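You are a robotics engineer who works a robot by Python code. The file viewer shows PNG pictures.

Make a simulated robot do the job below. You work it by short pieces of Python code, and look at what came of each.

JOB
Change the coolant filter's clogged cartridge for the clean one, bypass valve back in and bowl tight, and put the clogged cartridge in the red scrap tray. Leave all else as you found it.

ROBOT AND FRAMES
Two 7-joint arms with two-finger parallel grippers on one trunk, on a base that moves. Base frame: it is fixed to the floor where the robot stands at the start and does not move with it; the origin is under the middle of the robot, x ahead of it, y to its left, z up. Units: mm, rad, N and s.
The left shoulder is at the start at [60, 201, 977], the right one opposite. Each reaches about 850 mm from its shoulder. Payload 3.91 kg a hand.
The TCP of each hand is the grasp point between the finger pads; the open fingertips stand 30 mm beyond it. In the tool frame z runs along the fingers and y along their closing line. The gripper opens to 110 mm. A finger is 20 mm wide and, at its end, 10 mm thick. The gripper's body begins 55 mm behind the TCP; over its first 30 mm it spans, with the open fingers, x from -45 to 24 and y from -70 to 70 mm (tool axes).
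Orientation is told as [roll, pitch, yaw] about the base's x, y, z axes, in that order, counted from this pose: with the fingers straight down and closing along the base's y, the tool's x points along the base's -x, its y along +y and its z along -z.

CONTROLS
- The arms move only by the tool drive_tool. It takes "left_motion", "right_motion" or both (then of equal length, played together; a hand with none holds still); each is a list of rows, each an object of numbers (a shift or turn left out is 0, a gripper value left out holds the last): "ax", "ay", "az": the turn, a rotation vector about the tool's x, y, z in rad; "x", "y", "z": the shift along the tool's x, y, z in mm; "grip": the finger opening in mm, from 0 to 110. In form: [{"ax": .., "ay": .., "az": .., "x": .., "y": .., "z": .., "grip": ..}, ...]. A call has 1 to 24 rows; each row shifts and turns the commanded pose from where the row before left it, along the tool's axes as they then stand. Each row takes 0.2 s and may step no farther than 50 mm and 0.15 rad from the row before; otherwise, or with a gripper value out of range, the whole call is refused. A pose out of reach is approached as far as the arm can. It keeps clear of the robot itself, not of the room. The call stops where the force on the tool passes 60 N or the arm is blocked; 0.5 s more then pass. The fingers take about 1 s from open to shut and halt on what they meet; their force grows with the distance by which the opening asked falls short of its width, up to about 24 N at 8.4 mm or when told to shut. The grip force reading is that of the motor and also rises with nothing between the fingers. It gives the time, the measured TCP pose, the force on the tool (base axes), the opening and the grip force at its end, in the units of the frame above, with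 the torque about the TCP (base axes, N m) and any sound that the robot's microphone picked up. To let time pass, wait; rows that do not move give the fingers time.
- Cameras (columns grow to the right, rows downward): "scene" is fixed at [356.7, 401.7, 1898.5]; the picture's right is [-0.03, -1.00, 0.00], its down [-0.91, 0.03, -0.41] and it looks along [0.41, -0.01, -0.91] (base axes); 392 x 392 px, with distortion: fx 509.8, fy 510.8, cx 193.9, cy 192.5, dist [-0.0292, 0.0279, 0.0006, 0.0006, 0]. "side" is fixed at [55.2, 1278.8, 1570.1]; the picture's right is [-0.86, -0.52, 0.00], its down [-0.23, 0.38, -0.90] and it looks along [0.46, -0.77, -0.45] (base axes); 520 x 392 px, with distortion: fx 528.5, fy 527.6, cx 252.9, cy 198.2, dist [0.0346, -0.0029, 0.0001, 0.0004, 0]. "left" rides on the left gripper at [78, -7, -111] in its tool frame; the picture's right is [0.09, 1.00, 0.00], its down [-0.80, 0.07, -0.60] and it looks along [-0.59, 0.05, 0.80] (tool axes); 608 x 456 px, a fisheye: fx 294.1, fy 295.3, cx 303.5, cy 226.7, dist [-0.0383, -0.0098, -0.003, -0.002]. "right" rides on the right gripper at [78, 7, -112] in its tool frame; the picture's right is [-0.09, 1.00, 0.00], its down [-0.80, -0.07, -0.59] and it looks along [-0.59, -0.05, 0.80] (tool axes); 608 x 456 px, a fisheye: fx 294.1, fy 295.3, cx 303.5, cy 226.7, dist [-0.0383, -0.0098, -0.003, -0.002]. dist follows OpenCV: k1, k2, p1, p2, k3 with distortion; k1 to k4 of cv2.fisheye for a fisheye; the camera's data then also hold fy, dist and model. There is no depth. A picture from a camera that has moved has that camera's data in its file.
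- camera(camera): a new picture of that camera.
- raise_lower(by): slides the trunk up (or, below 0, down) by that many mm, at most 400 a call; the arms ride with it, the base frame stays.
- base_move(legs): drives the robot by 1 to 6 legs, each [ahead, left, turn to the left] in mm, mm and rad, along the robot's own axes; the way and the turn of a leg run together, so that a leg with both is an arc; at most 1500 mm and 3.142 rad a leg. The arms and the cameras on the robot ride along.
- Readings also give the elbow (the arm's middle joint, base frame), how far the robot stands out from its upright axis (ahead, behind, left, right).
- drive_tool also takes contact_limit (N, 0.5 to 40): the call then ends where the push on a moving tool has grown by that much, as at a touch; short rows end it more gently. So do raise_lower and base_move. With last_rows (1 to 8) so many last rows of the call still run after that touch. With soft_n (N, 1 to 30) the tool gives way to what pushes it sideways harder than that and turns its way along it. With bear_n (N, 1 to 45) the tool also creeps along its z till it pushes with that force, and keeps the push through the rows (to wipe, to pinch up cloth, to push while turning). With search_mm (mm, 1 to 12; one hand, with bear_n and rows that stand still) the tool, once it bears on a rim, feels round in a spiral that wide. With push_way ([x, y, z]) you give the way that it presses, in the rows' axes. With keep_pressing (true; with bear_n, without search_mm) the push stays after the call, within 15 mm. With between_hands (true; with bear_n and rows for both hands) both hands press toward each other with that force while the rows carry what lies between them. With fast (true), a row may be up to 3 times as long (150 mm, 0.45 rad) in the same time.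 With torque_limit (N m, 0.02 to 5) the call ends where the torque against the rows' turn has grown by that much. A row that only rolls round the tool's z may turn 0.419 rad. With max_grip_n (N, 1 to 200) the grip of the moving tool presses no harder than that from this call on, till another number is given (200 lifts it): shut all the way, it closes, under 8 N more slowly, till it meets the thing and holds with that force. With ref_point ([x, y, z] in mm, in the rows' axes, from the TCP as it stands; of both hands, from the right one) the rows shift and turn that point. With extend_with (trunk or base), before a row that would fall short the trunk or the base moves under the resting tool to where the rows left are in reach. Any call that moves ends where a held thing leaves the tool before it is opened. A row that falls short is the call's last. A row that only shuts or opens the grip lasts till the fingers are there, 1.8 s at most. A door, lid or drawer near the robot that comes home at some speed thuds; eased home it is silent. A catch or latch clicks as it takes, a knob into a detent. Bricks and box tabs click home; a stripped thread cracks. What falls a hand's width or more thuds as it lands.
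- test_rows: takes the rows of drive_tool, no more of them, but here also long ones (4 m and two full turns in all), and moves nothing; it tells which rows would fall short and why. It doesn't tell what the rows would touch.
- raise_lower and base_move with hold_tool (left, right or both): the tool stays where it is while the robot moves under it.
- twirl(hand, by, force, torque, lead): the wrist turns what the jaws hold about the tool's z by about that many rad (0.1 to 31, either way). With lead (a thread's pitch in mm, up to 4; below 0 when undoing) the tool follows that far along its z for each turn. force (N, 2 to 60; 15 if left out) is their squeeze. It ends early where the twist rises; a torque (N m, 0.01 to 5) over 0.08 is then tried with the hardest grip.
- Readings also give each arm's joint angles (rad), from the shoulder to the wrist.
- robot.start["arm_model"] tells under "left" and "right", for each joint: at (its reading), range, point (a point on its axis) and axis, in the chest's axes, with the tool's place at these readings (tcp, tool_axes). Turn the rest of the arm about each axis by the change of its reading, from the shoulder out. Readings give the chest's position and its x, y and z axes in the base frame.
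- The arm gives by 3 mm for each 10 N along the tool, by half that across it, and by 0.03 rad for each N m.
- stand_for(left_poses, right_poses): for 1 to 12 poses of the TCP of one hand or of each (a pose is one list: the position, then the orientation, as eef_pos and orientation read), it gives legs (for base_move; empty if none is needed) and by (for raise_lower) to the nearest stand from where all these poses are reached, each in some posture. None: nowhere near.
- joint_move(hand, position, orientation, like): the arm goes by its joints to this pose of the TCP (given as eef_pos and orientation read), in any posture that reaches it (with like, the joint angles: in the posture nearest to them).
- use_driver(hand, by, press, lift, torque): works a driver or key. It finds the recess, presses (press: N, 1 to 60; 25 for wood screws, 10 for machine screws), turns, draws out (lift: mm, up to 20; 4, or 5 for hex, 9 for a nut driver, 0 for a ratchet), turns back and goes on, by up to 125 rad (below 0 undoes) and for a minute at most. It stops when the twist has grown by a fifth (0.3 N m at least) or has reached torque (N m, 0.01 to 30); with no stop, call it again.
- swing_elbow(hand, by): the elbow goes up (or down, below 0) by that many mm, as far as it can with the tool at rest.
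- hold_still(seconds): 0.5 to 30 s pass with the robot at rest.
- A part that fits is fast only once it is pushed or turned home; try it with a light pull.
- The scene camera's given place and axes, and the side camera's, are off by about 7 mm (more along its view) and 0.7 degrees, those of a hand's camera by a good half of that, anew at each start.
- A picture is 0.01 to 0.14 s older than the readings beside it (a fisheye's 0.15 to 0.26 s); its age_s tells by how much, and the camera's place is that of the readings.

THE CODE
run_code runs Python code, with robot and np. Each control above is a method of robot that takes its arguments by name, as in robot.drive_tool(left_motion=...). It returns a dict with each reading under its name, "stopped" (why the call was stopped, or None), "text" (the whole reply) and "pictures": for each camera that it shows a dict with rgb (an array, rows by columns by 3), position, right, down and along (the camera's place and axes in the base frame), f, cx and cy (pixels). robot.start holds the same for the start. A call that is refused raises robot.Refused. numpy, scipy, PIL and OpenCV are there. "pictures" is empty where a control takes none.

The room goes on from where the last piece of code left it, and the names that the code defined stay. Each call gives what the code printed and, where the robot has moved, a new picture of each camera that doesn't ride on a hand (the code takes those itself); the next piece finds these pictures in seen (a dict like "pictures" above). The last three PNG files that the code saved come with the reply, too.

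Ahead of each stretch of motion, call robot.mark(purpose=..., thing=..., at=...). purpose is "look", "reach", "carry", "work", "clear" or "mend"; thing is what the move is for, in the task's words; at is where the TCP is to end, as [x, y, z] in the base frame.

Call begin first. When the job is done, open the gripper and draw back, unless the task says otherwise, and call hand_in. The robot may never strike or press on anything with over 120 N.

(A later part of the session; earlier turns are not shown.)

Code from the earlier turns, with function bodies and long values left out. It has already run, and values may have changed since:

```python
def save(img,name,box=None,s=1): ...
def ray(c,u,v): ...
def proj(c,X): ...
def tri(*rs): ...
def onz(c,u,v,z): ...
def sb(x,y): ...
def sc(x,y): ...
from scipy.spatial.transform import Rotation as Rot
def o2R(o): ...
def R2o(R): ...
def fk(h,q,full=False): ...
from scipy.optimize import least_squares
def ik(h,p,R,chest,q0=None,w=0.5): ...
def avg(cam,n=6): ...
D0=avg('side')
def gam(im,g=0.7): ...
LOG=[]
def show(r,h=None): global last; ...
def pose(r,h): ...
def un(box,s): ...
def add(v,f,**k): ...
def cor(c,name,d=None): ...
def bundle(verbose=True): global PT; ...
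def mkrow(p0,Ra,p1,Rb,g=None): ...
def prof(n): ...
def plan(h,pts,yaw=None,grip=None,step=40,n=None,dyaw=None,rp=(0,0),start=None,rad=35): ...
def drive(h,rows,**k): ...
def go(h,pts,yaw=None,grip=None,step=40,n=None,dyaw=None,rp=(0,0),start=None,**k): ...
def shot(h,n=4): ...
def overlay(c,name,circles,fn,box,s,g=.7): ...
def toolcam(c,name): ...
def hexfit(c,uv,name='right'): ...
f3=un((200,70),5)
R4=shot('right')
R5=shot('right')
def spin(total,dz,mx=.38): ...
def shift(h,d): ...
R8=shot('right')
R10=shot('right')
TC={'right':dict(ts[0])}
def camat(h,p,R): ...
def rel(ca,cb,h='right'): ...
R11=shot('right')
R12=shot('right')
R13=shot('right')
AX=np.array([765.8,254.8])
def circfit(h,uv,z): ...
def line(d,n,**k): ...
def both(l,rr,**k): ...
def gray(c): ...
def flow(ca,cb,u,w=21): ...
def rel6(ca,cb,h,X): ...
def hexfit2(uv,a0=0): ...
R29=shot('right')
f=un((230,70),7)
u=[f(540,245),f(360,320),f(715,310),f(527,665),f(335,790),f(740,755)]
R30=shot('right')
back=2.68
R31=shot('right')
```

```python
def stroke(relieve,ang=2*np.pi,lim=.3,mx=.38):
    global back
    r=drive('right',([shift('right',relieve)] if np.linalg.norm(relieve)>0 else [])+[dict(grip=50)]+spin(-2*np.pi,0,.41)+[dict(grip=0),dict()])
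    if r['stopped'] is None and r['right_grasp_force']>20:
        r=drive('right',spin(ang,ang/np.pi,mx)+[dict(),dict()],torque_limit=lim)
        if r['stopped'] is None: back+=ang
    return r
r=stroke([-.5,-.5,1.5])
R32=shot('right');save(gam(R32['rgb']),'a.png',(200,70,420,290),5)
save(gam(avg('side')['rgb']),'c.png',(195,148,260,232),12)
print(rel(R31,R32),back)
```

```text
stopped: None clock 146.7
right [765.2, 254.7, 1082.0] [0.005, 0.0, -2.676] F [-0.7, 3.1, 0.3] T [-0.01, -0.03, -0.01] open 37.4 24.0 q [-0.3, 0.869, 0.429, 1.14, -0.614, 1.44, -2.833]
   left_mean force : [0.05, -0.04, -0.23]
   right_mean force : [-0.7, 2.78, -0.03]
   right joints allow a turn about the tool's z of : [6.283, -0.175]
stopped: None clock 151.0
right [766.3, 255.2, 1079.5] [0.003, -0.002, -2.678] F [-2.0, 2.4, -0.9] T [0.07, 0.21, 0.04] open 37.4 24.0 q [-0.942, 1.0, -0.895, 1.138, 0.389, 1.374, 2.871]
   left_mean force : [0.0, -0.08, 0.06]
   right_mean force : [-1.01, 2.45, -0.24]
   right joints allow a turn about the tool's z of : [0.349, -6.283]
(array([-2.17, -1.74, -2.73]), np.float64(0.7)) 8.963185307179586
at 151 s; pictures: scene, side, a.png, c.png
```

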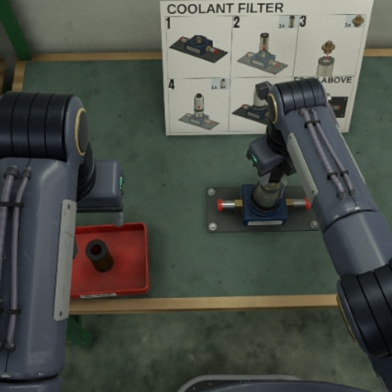

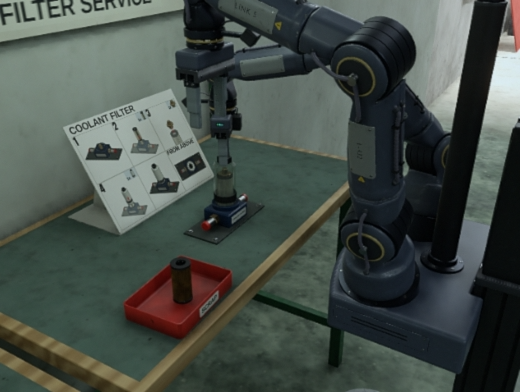

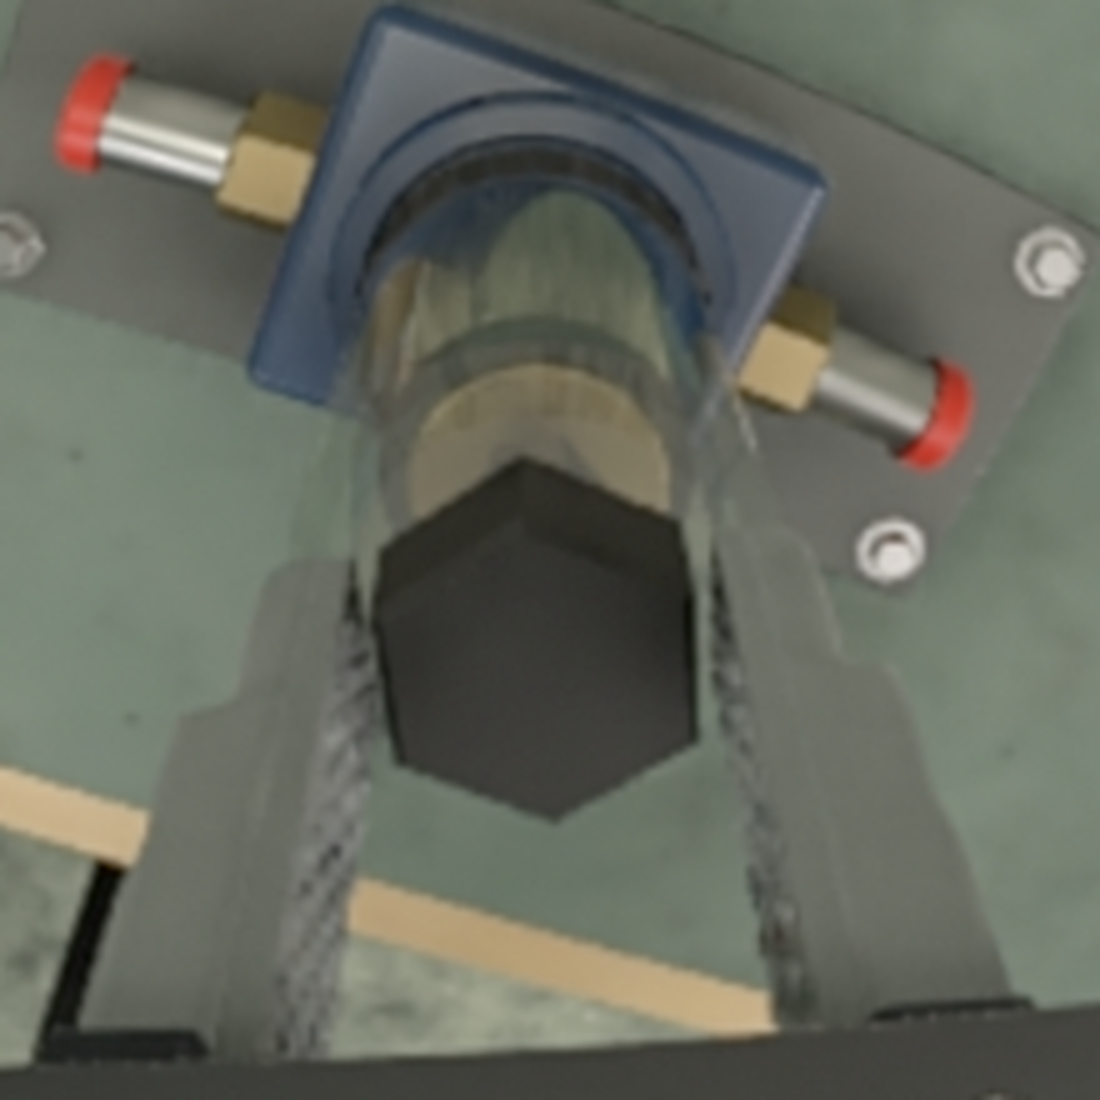

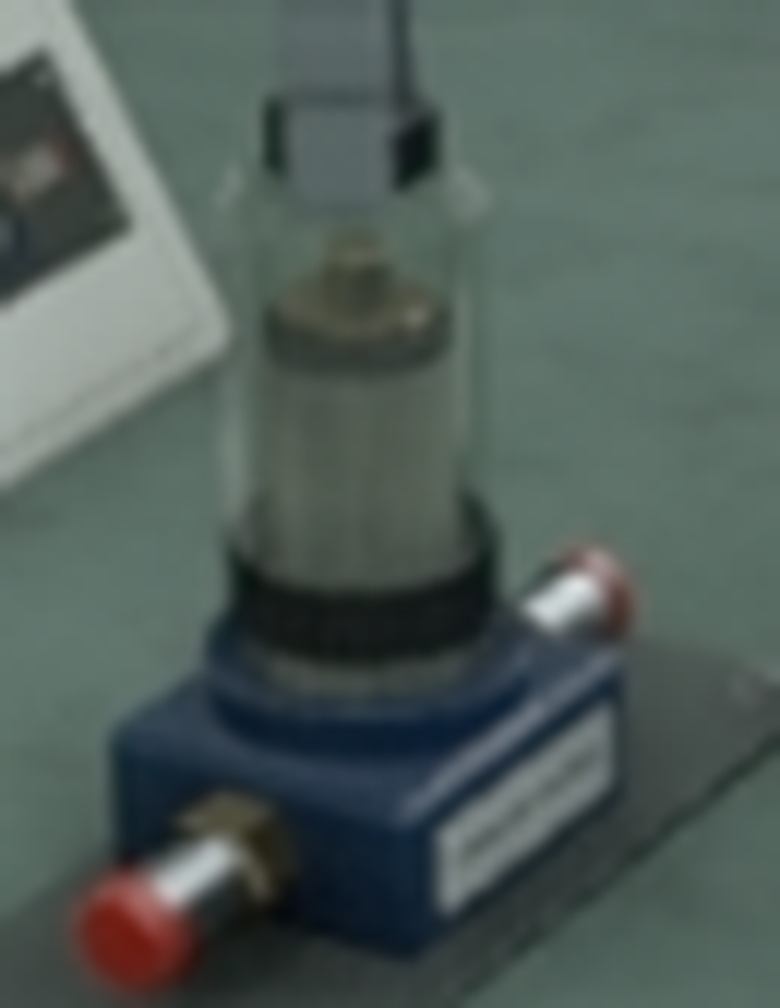

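```python
r=stroke([-.1,.4,0])
if r['stopped'] is None: r=stroke([0,0,0])
R33=shot('right');save(gam(R33['rgb']),'a.png',(200,70,420,290),5)
save(gam(avg('side')['rgb']),'c.png',(195,148,260,232),12)
print(rel(R32,R33),back)
```

```text
stopped: None clock 156.5
right [766.3, 255.2, 1079.6] [0.003, -0.001, -2.674] F [0.1, 1.2, -0.5] T [0.01, -0.05, -0.03] open 37.4 24.2 q [-0.29, 0.874, 0.449, 1.14, -0.628, 1.442, -2.827]
   left_mean force : [0.14, -0.25, -0.1]
   right_mean force : [-0.28, 0.23, 0.16]
   right joints allow a turn about the tool's z of : [6.283, -0.175]
stopped: None clock 160.8
right [765.8, 254.7, 1078.6] [0.0, 0.004, -2.682] F [-1.4, -0.5, -0.3] T [0.02, -0.02, -0.03] open 37.4 24.0 q [-0.942, 1.0, -0.89, 1.147, 0.389, 1.361, 2.875]
   left_mean force : [-0.2, -0.42, 0.25]
   right_mean force : [-0.51, -0.25, 0.08]
   right joints allow a turn about the tool's z of : [0.349, -6.283]
stopped: None clock 166.4
right [766.0, 254.9, 1079.1] [0.004, 0.0, -2.675] F [2.4, 1.5, -0.3] T [0.05, -0.05, 0.03] open 37.4 24.0 q [-0.288, 0.878, 0.452, 1.143, -0.635, 1.442, -2.82]
   left_mean force : [0.0, 0.25, -0.08]
   right_mean force : [2.47, 0.83, -0.07]
   right joints allow a turn about the tool's z of : [6.283, -0.175]
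stopped: None clock 170.7
right [765.8, 253.5, 1077.8] [0.003, 0.0, -2.674] F [0.2, 0.0, 0.4] T [0.0, -0.02, -0.03] open 37.4 23.6 q [-0.941, 1.002, -0.887, 1.145, 0.384, 1.361, 2.871]
   left_mean force : [-0.08, -0.04, 0.12]
   right_mean force : [0.04, -0.18, -0.22]
   right joints allow a turn about the tool's z of : [0.349, -6.283]
(array([ 0.73,  0.33, -3.03]), np.float64(0.46)) 21.52955592153876
at 171 s; pictures: scene, side, a.png, c.png
```

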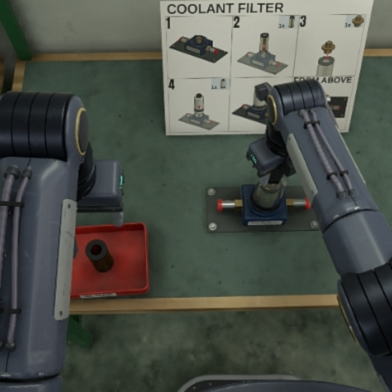

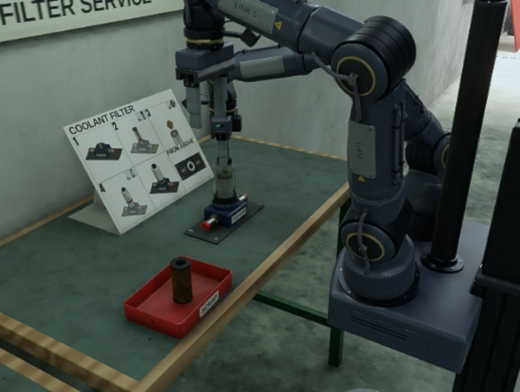

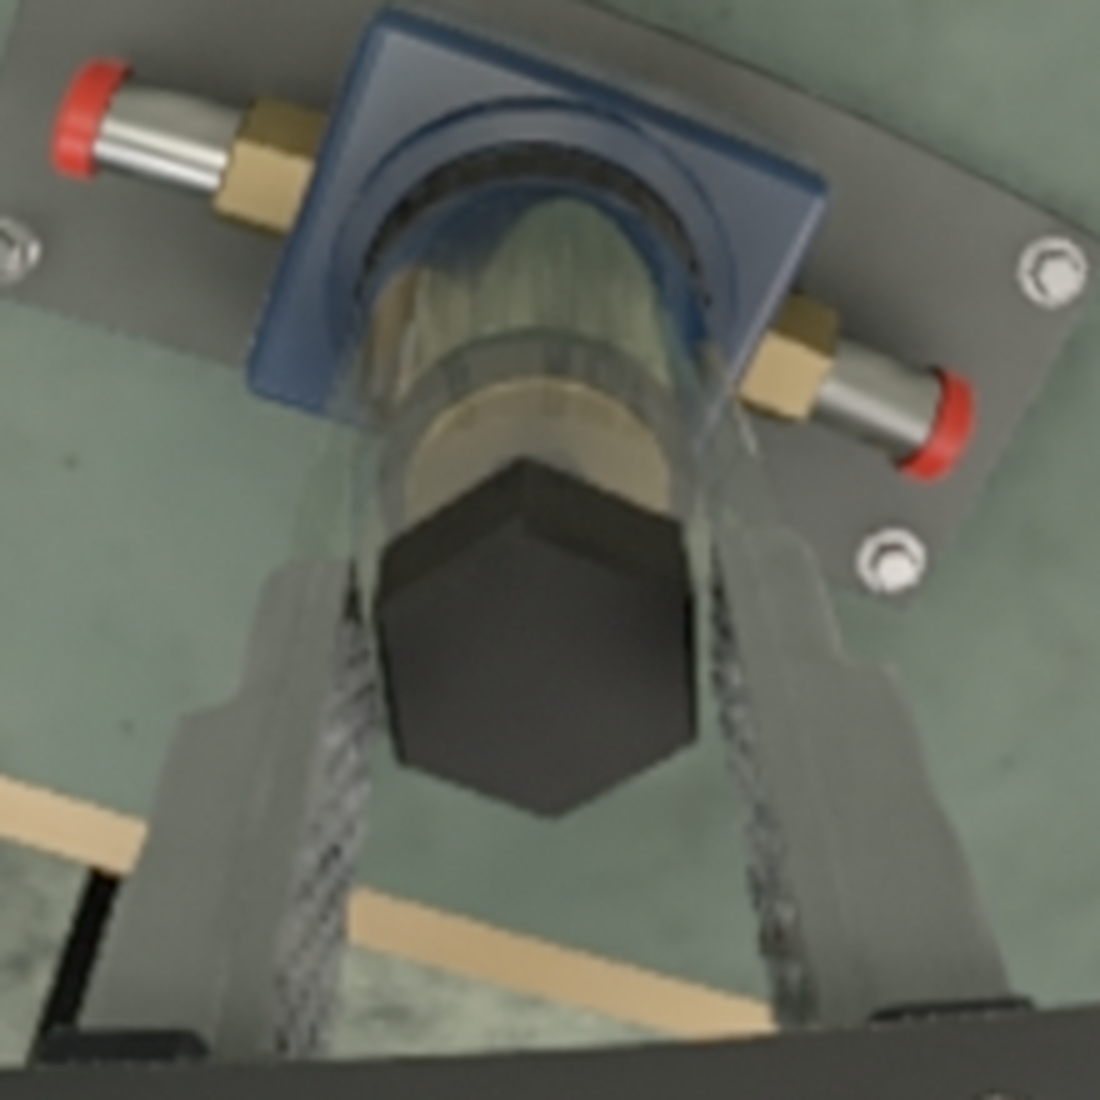

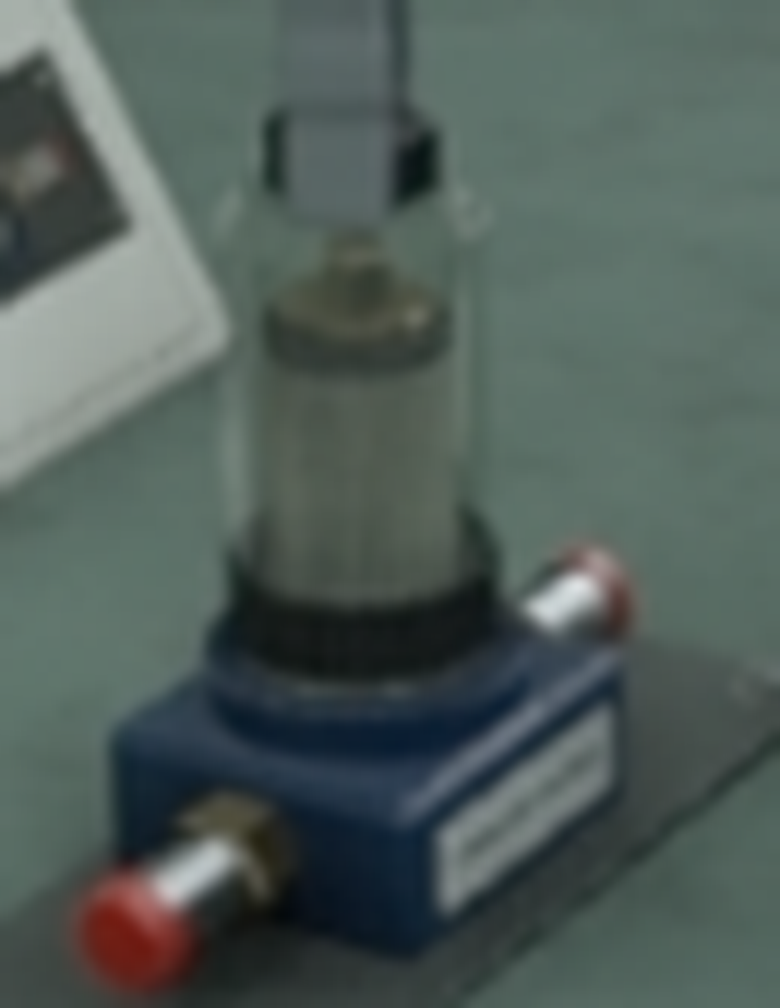

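```python
r=drive('right',[dict(grip=50)]+spin(-2*np.pi,0,.41)+[dict(grip=0),dict()])
y0=last['right_orientation'][2];R34=shot('right')
if r['stopped'] is None and r['right_grasp_force']>20:
    a=[.12,.28,.36,.36,.36,.36,.32,.26,.2]+[.14]*15
    r=drive('right',[dict(az=x,z=x/np.pi) for x in a],torque_limit=.22)
    print('turned',(y0-last['right_orientation'][2])%(2*np.pi))
R35=shot('right');save(gam(R35['rgb']),'a.png',(200,70,420,290),5)
D5=avg('side');save(np.concatenate([gam(D0['rgb'])[150:232,200:250],gam(D5['rgb'])[150:232,200:250]],1),'c.png',None,12)
```

```text
stopped: None clock 176.5
right [766.6, 255.3, 1077.3] [0.006, 0.003, -2.671] F [-0.2, 3.5, 0.0] T [-0.02, -0.05, -0.01] open 37.4 23.8 q [-0.298, 0.874, 0.429, 1.145, -0.621, 1.429, -2.833]
   left_mean force : [0.25, 0.12, -0.11]
   right_mean force : [0.45, 2.26, 0.36]
   right joints allow a turn about the tool's z of : [6.283, -0.175]
stopped: stopped in row 16 (right hand): the torque grew by the amount asked; the commanded pose is now the measured one clock 180.2
right [766.1, 255.0, 1076.6] [0.003, -0.003, 0.201] F [0.2, 0.9, 0.3] T [0.04, -0.03, -0.32] open 37.4 24.0 q [-0.646, 0.846, -0.244, 1.15, -0.131, 1.316, 0.3]
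   right joints allow a turn about the tool's z of : [3.316, -3.665]
   stopped in row 16 (right hand) : the torque grew by the amount asked; the commanded pose is now the measured one
turned 3.4111853071795863
at 180 s; pictures: scene, side, a.png, c.png
```

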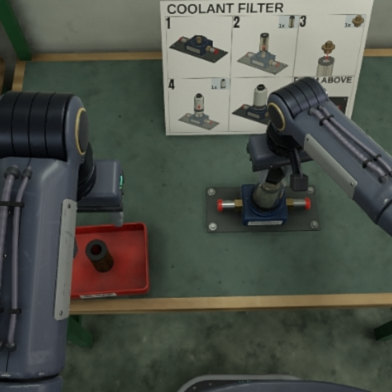

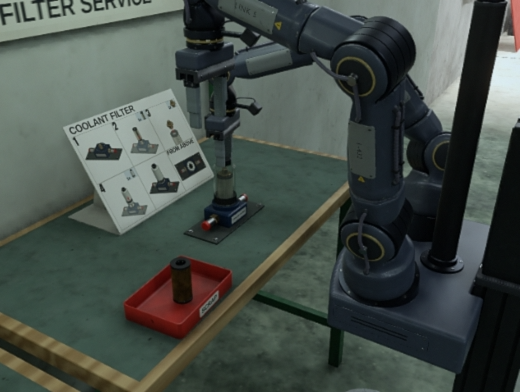

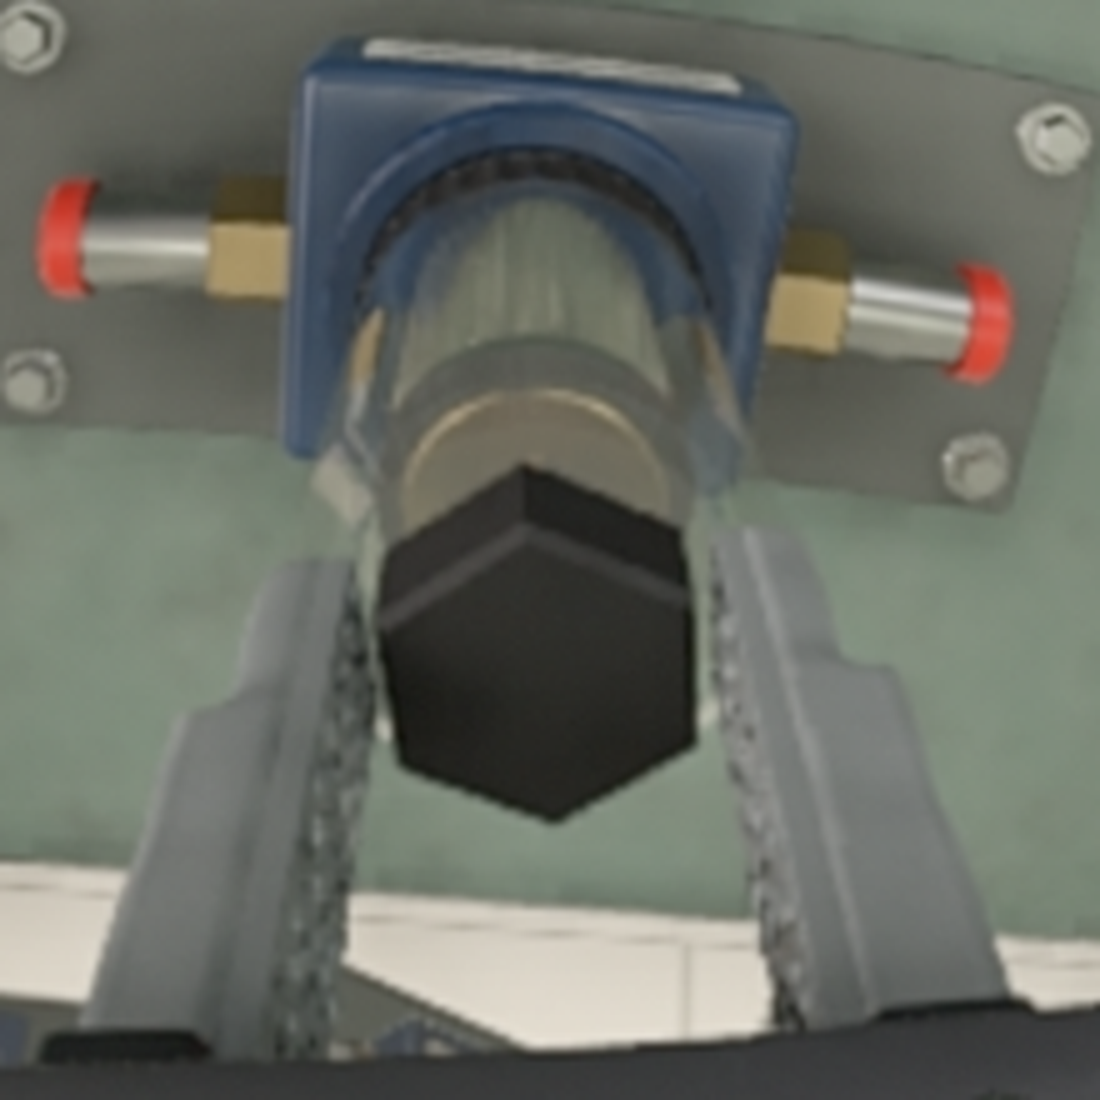

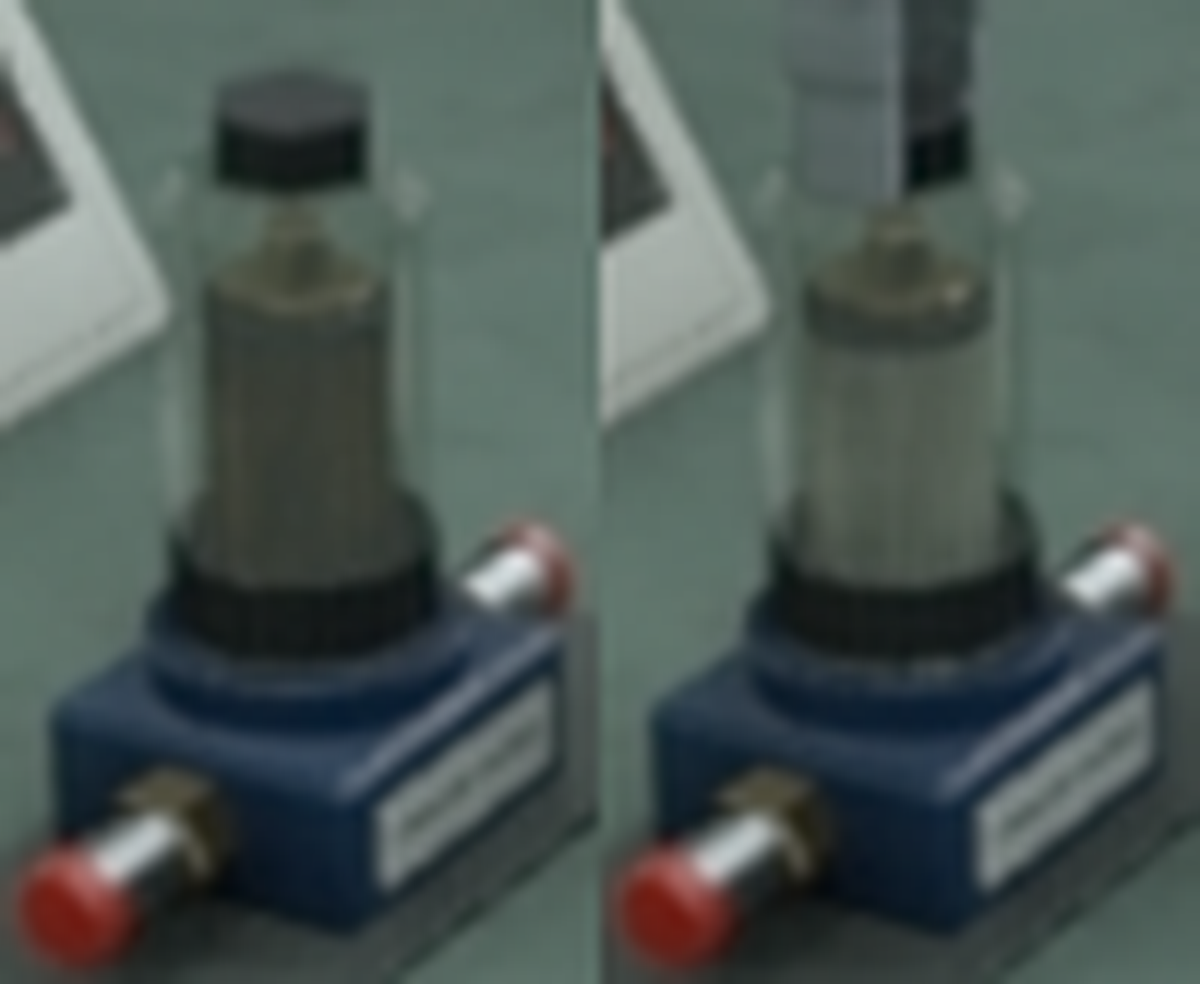

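```python
r=drive('right',[dict(az=.03),dict(az=.04),dict(az=.04),dict(az=.03),dict()],torque_limit=1.0)
R36=shot('right');u=[f3(525,465),f3(553,822),f3(398,762),f3(696,742)];print(flow(R35,R36,u,13)-u)
print(r['text'])
```

```text
stopped: None clock 181.2
right [766.1, 255.1, 1076.6] [0.002, -0.004, 0.084] F [0.0, 0.3, 2.8] T [0.05, -0.01, 0.37] open 37.4 24.5 q [-0.658, 0.85, -0.269, 1.15, -0.113, 1.314, 0.407]
   right joints allow a turn about the tool's z of : [3.142, -3.84]
[[-0.26345215 -0.30991516]
 [-0.05183716  0.28388977]
 [ 0.05827026  0.30123901]
 [ 0.25587769  0.07807922]]
clock: 181.2
left_eef_pos: [597.5, 543.5, 1297.4]
left_orientation: [-0.01, -0.006, 0.006]
left_wrist_force: [-0.2, 0.2, -0.2]
left_torque: [0.02, 0.0, 0.02]
left_opening: 64.1
left_grasp_force: 0.0
left_joint angles: [0.026, -0.012, 0.175, 1.326, -0.353, 1.854, 0.066]
left_elbow: [294.0, 562.8, 1413.4]
right_eef_pos: [766.1, 255.1, 1076.6]
right_orientation: [0.002, -0.004, 0.084]
right_wrist_force: [0.0, 0.3, 2.8]
right_torque: [0.05, -0.01, 0.37]
right_opening: 37.4
right_grasp_force: 24.5
right_joint angles: [-0.658, 0.85, -0.269, 1.15, -0.113, 1.314, 0.407]
right_elbow: [497.2, 111.1, 1356.9]
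right joints allow a turn about the tool's z of: [3.142, -3.84]
trunk travel left (down, up): [-541.0, 49.0]
robot x, y, heading: [239.8, 244.9, -0.009]
stands out: [579.0, 287.0, 382.0, 297.0]
chest position: [239.1, 245.4, 1095.5]
chest axes: [[1.0, -0.0096, -0.0015], [0.0096, 1.0, -0.0009], [0.0015, 0.0009, 1.0]]
at 181 s; pictures: scene, side
```

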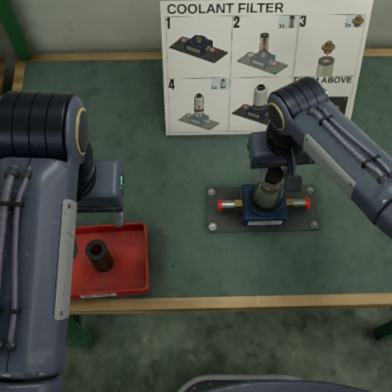

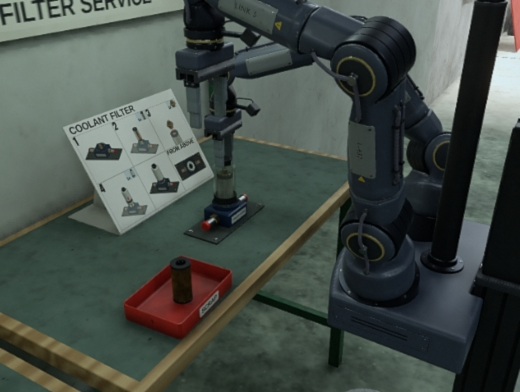

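```python
r=drive('right',[dict(az=.03),dict(az=.035),dict(az=.03),dict()],torque_limit=.5)
R37=shot('right');print(flow(R36,R37,u,13)-u)
```

```text
stopped: None clock 182.4
right [766.0, 255.1, 1076.5] [0.003, -0.004, -0.011] F [1.2, -0.8, 2.5] T [0.03, -0.04, 0.4] open 37.4 23.8 q [-0.67, 0.852, -0.288, 1.152, -0.098, 1.312, 0.494]
   right joints allow a turn about the tool's z of : [2.967, -3.84]
[[ 0.11395874 -0.08254395]
 [ 0.05491333  0.04257202]
 [ 0.07377319  0.0680542 ]
 [-0.14994507 -0.02366638]]
at 182 s; pictures: scene, side
```

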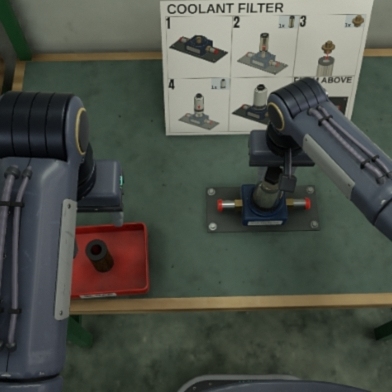

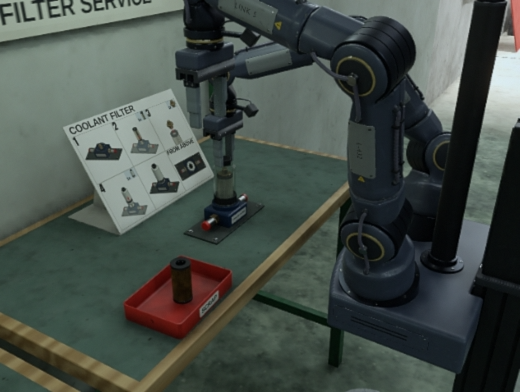

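```python
r=drive('right',[dict(az=.03)]+[dict(az=.035)]*4+[dict()],torque_limit=.2)
R38=shot('right');print(flow(R37,R38,u,13)-u)
```

```text
stopped: None clock 184.5
right [766.1, 255.2, 1076.5] [0.003, -0.005, -0.175] F [-0.9, 2.6, 1.8] T [0.06, -0.04, 0.44] open 36.9 24.0 q [-0.688, 0.855, -0.325, 1.154, -0.073, 1.309, 0.642]
   right joints allow a turn about the tool's z of : [2.793, -4.014]
[[-4.34530029  0.59494629]
 [ 3.73933105 -0.55406189]
 [ 1.51902466  1.54083252]
 [ 1.36812134 -2.65531921]]
at 185 s; pictures: scene, side
```

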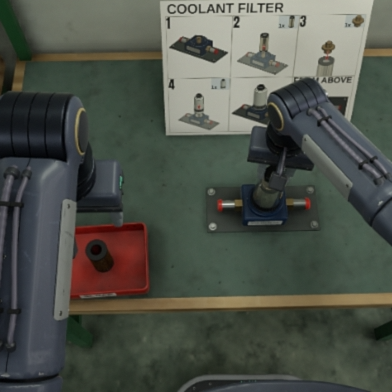

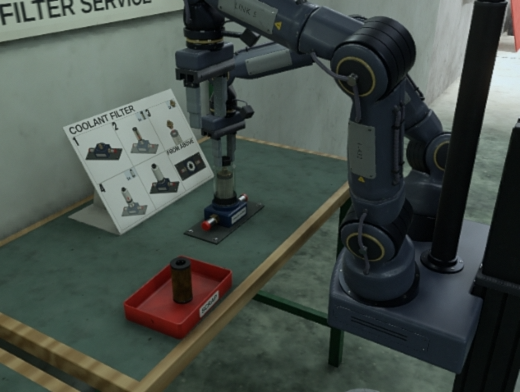

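```python
def slip(ca,cb,pts):
    u=np.array([f3(*p) for p in pts]);v=flow(ca,cb,u,11)
    zs=[33,19,19,19]
    A=np.array([(lambda o,d:o+d*(z-o[2])/d[2])(*ray(TC['right'],*p)) for p,z in zip(u,zs)])[:,:2];B=np.array([(lambda o,d:o+d*(z-o[2])/d[2])(*ray(TC['right'],*p)) for p,z in zip(v,zs)])[:,:2]
    a=A[0]-A[1];b=B[0]-B[1]
    return round(float(np.arctan2(a[0]*b[1]-a[1]*b[0],a@b)),4),(v-u).round(2).tolist()
print('loosen',slip(R4,R5,[(525,452),(550,818),(395,756),(696,737)]))
pp=[(525,465),(553,822),(398,762),(696,742)]
for a,b,n in((R34,R35,'run-up'),(R35,R36,'1'),(R36,R37,'2'),(R37,R38,'3')): print(n,slip(a,b,pp))
save(gam(R38['rgb']),'a.png',(200,70,420,290),5)
D6=avg('side',10);save(np.concatenate([gam(D0['rgb'])[150:232,200:250],gam(D6['rgb'])[150:232,200:250]],1),'c.png',None,12)
for D_ in (D0,D6): print(D_['rgb'][195:209,222:229].mean((1,2)).round(0))
```

```text
loosen (-0.7577, [[0.15, 0.02], [30.89, -31.87], [0.34, -1.0], [0.02, -0.07]])
run-up (0.0031, [[0.77, 0.55], [0.52, 0.38], [0.34, -0.37], [-0.54, -0.16]])
1 (-0.0023, [[-0.28, -0.31], [-0.06, 0.29], [-0.01, 0.26], [0.26, 0.07]])
2 (0.0013, [[0.15, -0.1], [0.06, 0.05], [0.09, 0.08], [-0.13, -0.05]])
3 (-0.1267, [[-4.54, 0.59], [3.96, -0.58], [2.06, 2.04], [1.55, -2.83]])
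[30. 30. 30. 25. 11.  9.  9.  9.  8. 11. 22. 26. 31. 17.]
[47. 47. 46. 33. 13. 10. 10. 10.  9. 13. 28. 29. 28. 16.]
at 185 s; pictures: a.png, c.png
```

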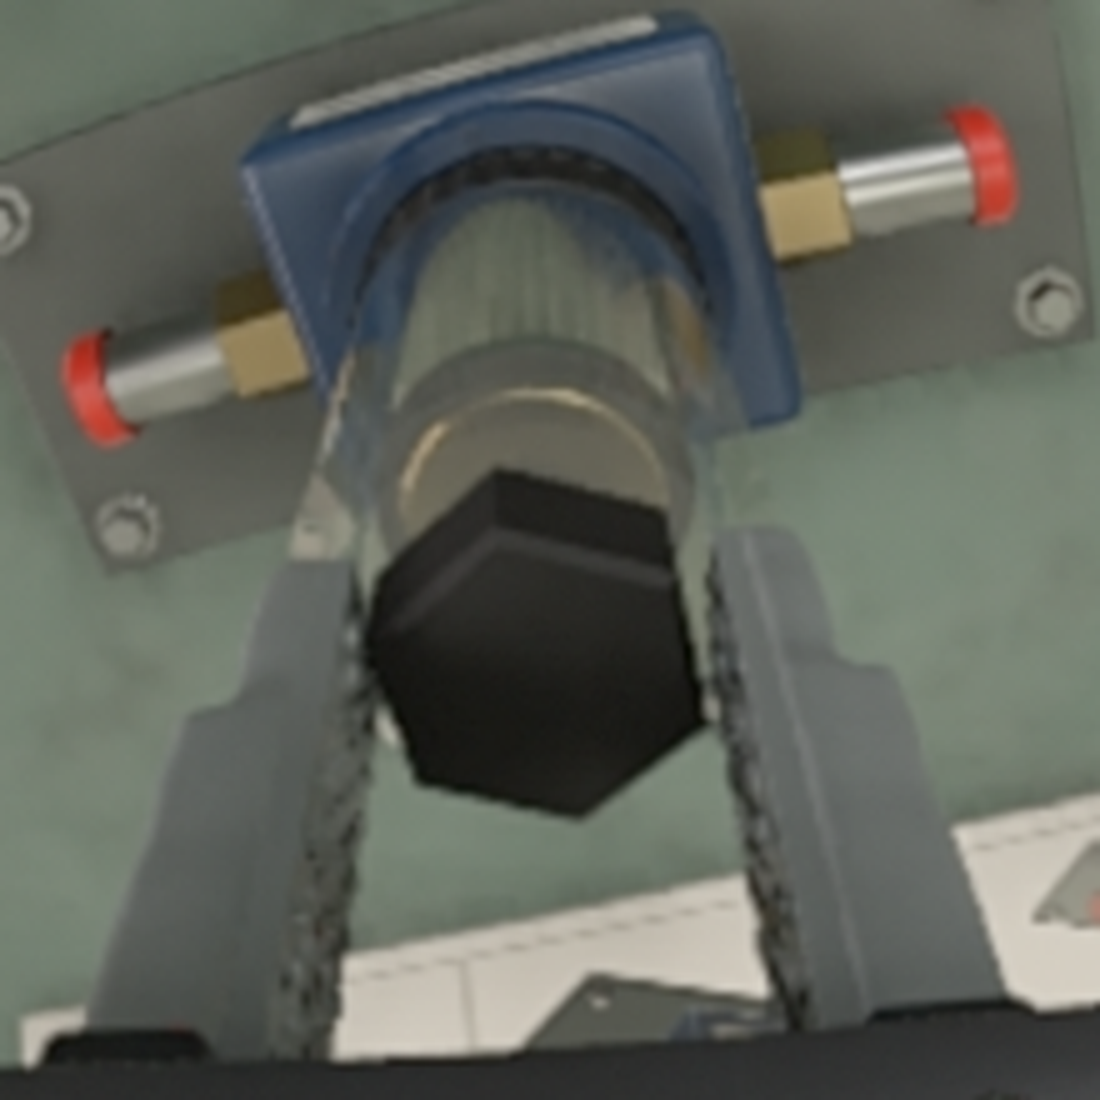

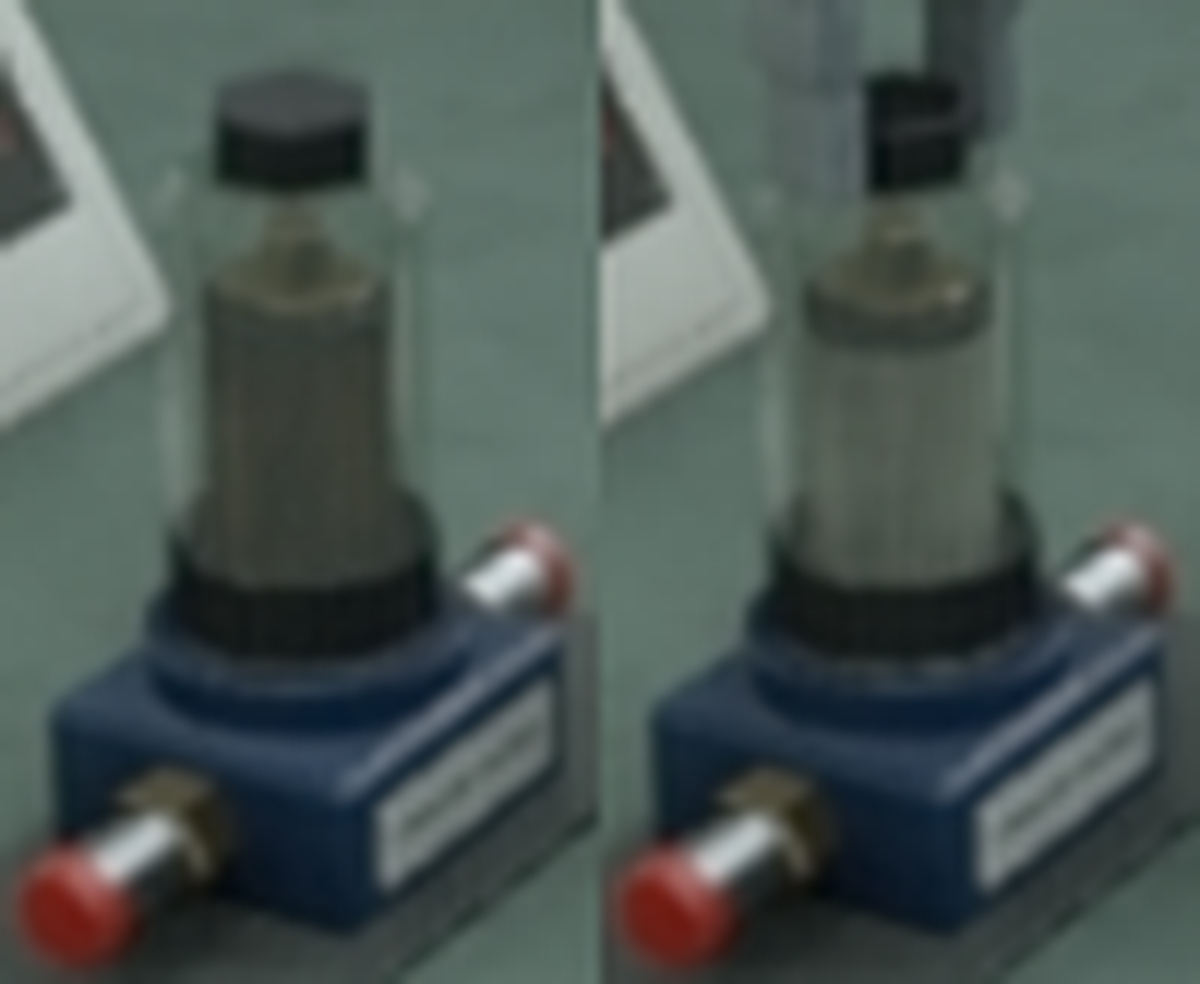

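```python
from scipy.ndimage import map_coordinates, gaussian_filter
def hexshift(ca,cb):
    # silhouette points of the hex, in the tool frame
    pts=[]
    a=np.arange(7)*np.pi/3;V=np.c_[18.8*np.cos(a),18.8*np.sin(a)]
    for k,z in((0,33),(5,33),(2,19),(3,19),(1,20),(4,20)):
        for s in np.linspace(.2,.8,9): pts.append((np.r_[V[k]*(1-s)+V[k+1]*s,z],np.r_[V[k+1]-V[k],0]))
    def edges(c):
        g=gaussian_filter(c['rgb'][:,:,1],.4);out=[]
        for X,T in pts:
            u0,u1=proj(TC['right'],[X+[.5,0,0],X+[.5,0,0]+.01*T]);tt=(u1-u0)/np.linalg.norm(u1-u0);n=np.array([tt[1],-tt[0]])
            if n@(u0-proj(TC['right'],[[0,0,X[2]]])[0])<0:n=-n
            s=np.linspace(-4,4,161);v=map_coordinates(g,[u0[1]+s*n[1],u0[0]+s*n[0]],order=3);d=np.gradient(v);i=d.argmax();w=np.clip(d,0,None)**2*(abs(s-s[i])<1.5)
            out.append((s@w/w.sum(),n))
        return out
    ea,eb=edges(ca),edges(cb)
    J=np.array([[ (proj(TC['right'],[X+e])[0]-proj(TC['right'],[X])[0])@n for e in np.r_[np.eye(3),[.05*np.cross([0,0,1],X)]]] for (X,T),(_,n) in zip(pts,ea)])
    y=np.array([b[0]-a[0] for a,b in zip(ea,eb)])
    s=least_squares(lambda x:J@x-y,np.zeros(4),loss='soft_l1',f_scale=.1);return s.x.round(2)
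def camz(ca,cb):
    p,R=ca['pose'];X=np.array([PT[n] for n in('NL','NR','FL','FR')]+[[766,254.7+95,905],[766,254.7-95,905],[766,254.7+58,912],[766,254.7-58,912]])
    uu=proj(camat('right',p,R),X);v=flow(ca,cb,uu,19)
    s=least_squares(lambda d:(proj(camat('right',p+d[:3],Rot.from_rotvec([0,0,d[3]]).as_matrix()@R),X)-v).ravel(),np.zeros(4),loss='soft_l1',f_scale=.1);return s.x[2]
tot=25.19
for a,ta,b,tb in((R8,11.97,R33,21.53),(R8,11.97,R32,8.96),(R10,18.25,R32,8.96),(R12,24.53,R31,2.68),(R11,20.93,R37,25.15),(R8,11.97,R10,tot-18.25),(R10,18.25,R12,tot-24.53)):
    hs=hexshift(a,b);dz=camz(a,b)-hs[2];print(hs,'dz',round(dz,2),'expected',round((tot-tb-ta)/np.pi,2))
```

```text
[-0.37 -0.01  0.14  0.03] dz -2.63 expected -2.65
[-0.12 -0.04 -0.39  0.  ] dz 1.12 expected 1.36
[ 0.37 -0.02 -0.32  0.04] dz -0.62 expected -0.64
[-1.68 -0.03 -1.16 -0.01] dz -0.66 expected -0.64
[-1.13  0.   -0.76  0.19] dz -6.63 expected -6.65
[-0.48 -0.02 -0.11 -0.04] dz 1.8 expected 2.0
[ 0.3   0.02  1.34 -0.09] dz 1.92 expected 2.0
at 185 s; pictures: none, as the robot has not moved
```

```python
robot.mark(purpose='clear',thing='filter bowl',at=[640,60,1250])
r=drive('right',[dict(grip=60)])
p=last['right_eef_pos']
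r=go('right',[[p[0],p[1],1160],[640,60,1250]],yaw=0,grip=110,step=36)
R39=shot('right');L17=shot('left');save(R39['rgb'],'a.png',None,2);save(L17['rgb'],'b.png',None,2)
D7=avg('side',8);save(np.concatenate([gam(D0['rgb'])[150:232,200:250],gam(D7['rgb'])[150:232,200:250]],1),'c.png',None,12)
print([ (l['clock'],k,l[k]) for l in LOG for k in l if any(w in k.lower() for w in('sound','heard','micro'))])
```

```text
stopped: None clock 185.6
right [767.4, 253.7, 1074.7] [0.001, -0.005, -0.195] F [-0.2, 0.3, -0.2] T [0.02, -0.04, -0.01] open 59.5 0.2 q [-0.689, 0.857, -0.328, 1.154, -0.07, 1.309, 0.658]
   left_mean force : [0.14, -0.11, -0.07]
   right_mean force : [-0.54, 0.56, 0.93]
   right joints allow a turn about the tool's z of : [2.793, -4.014]
stopped: None clock 188.3
right [637.6, 55.9, 1249.5] [0.008, 0.003, 0.005] F [0.1, 0.4, -0.4] T [0.01, -0.01, -0.02] open 110.1 0.1 q [-0.677, 0.176, -0.356, 1.412, -0.264, 1.674, 0.297]
   right joints allow a turn about the tool's z of : [2.793, -3.316]
[]
at 188 s; pictures: scene, side, a.png, b.png, c.png
```

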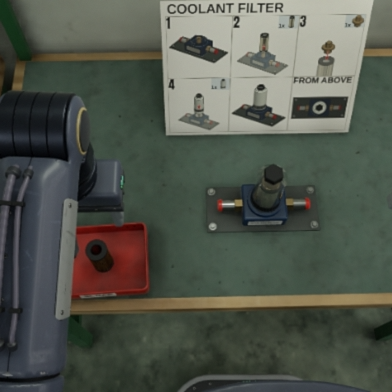

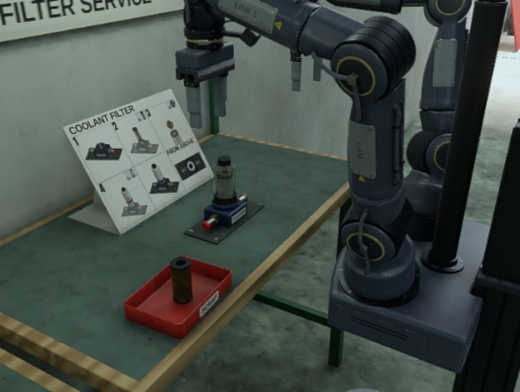

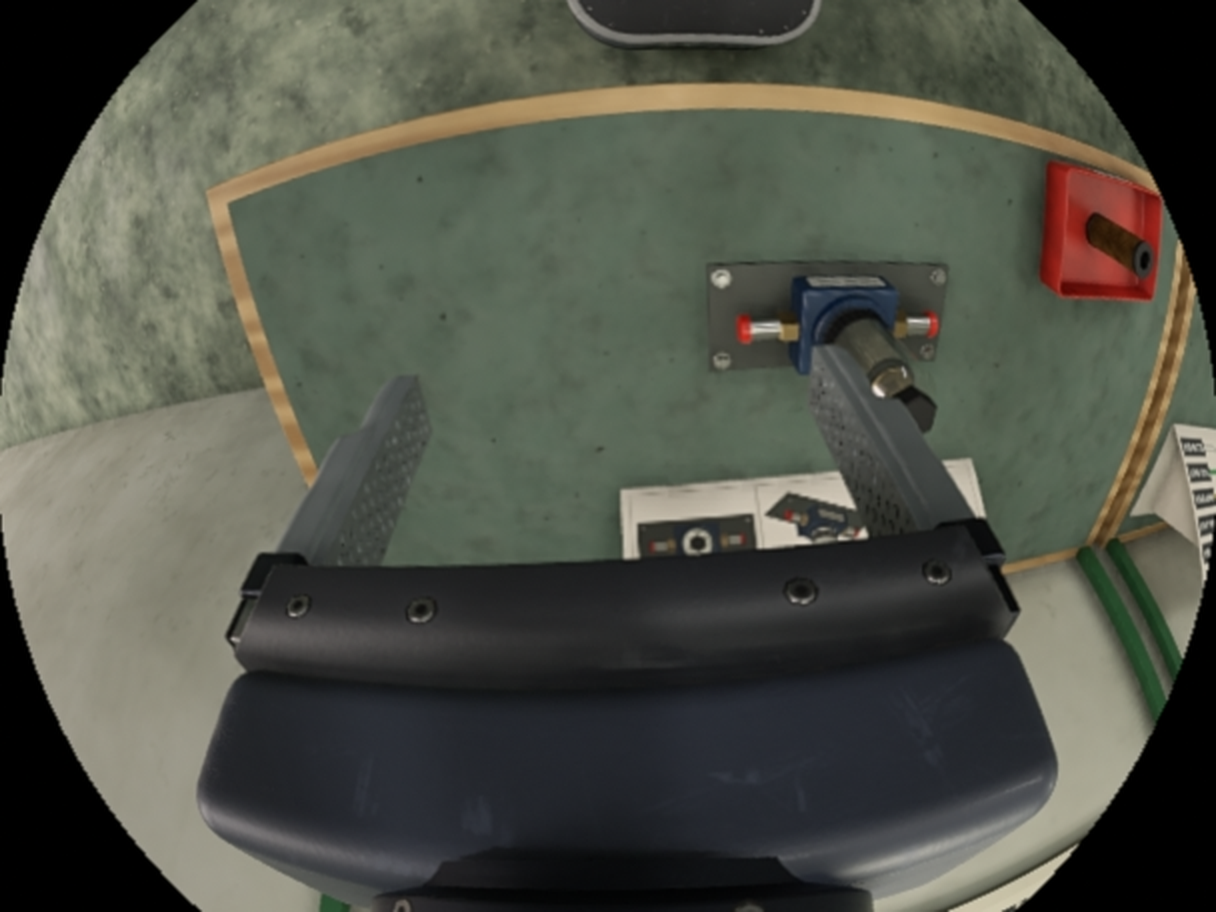

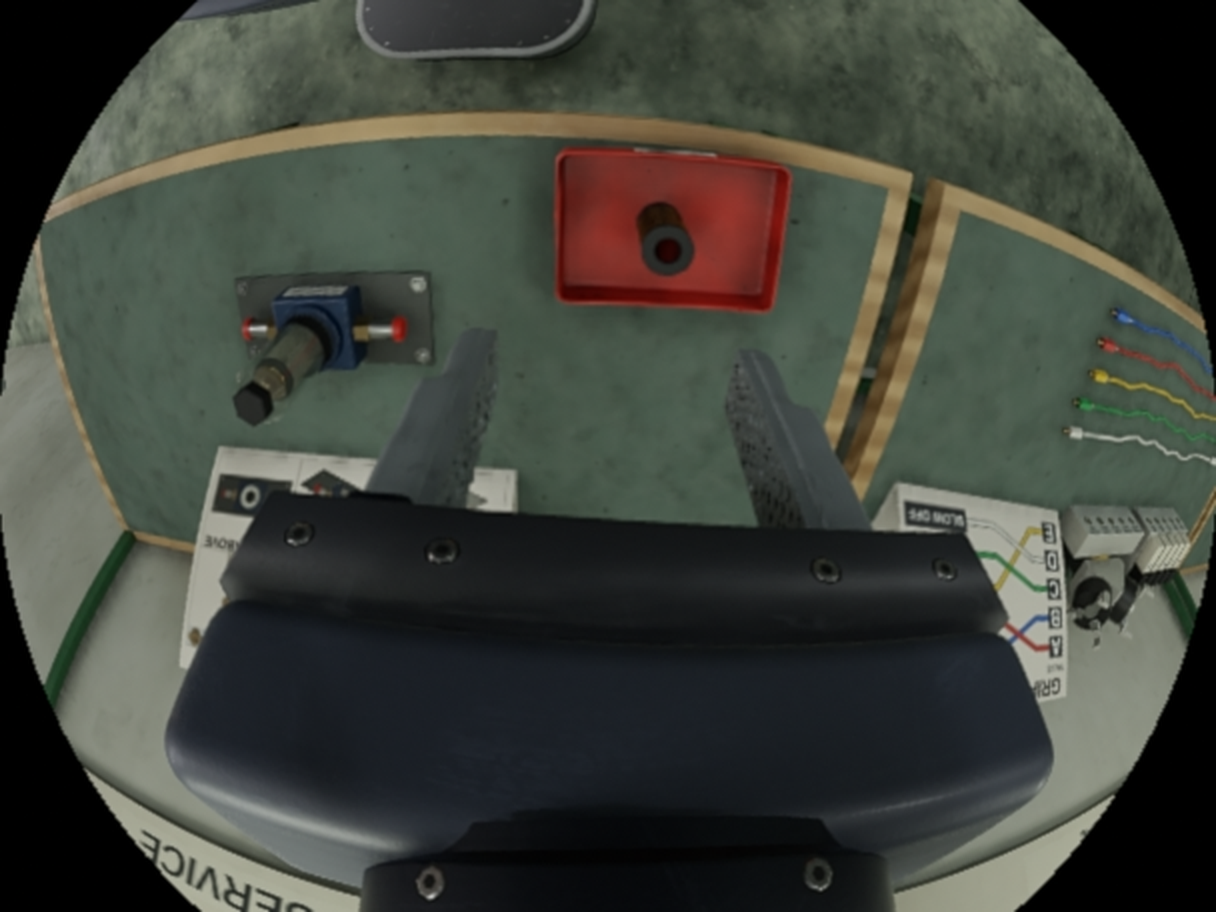

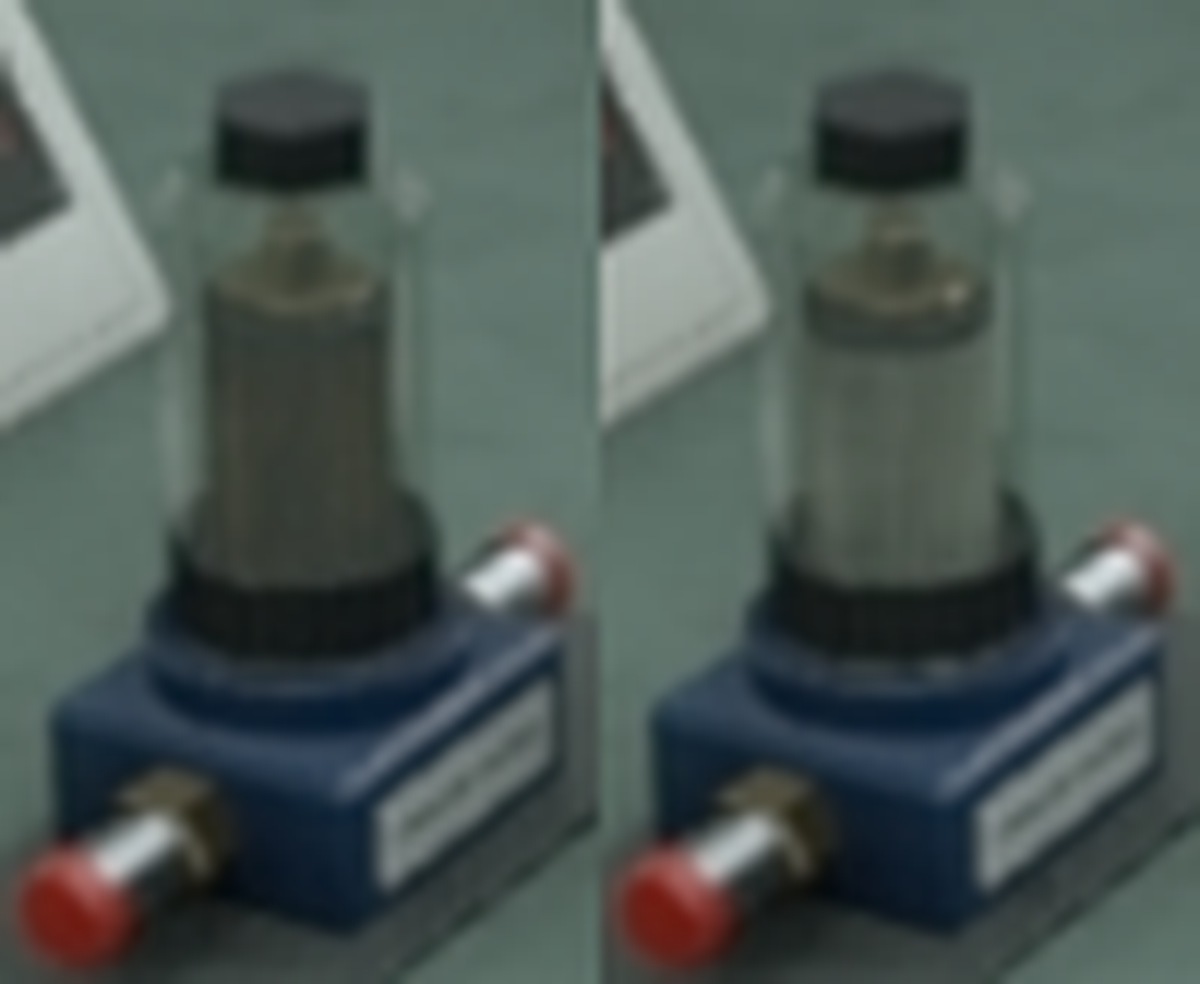

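Request:
hand_in()

```text
Handed in.
```

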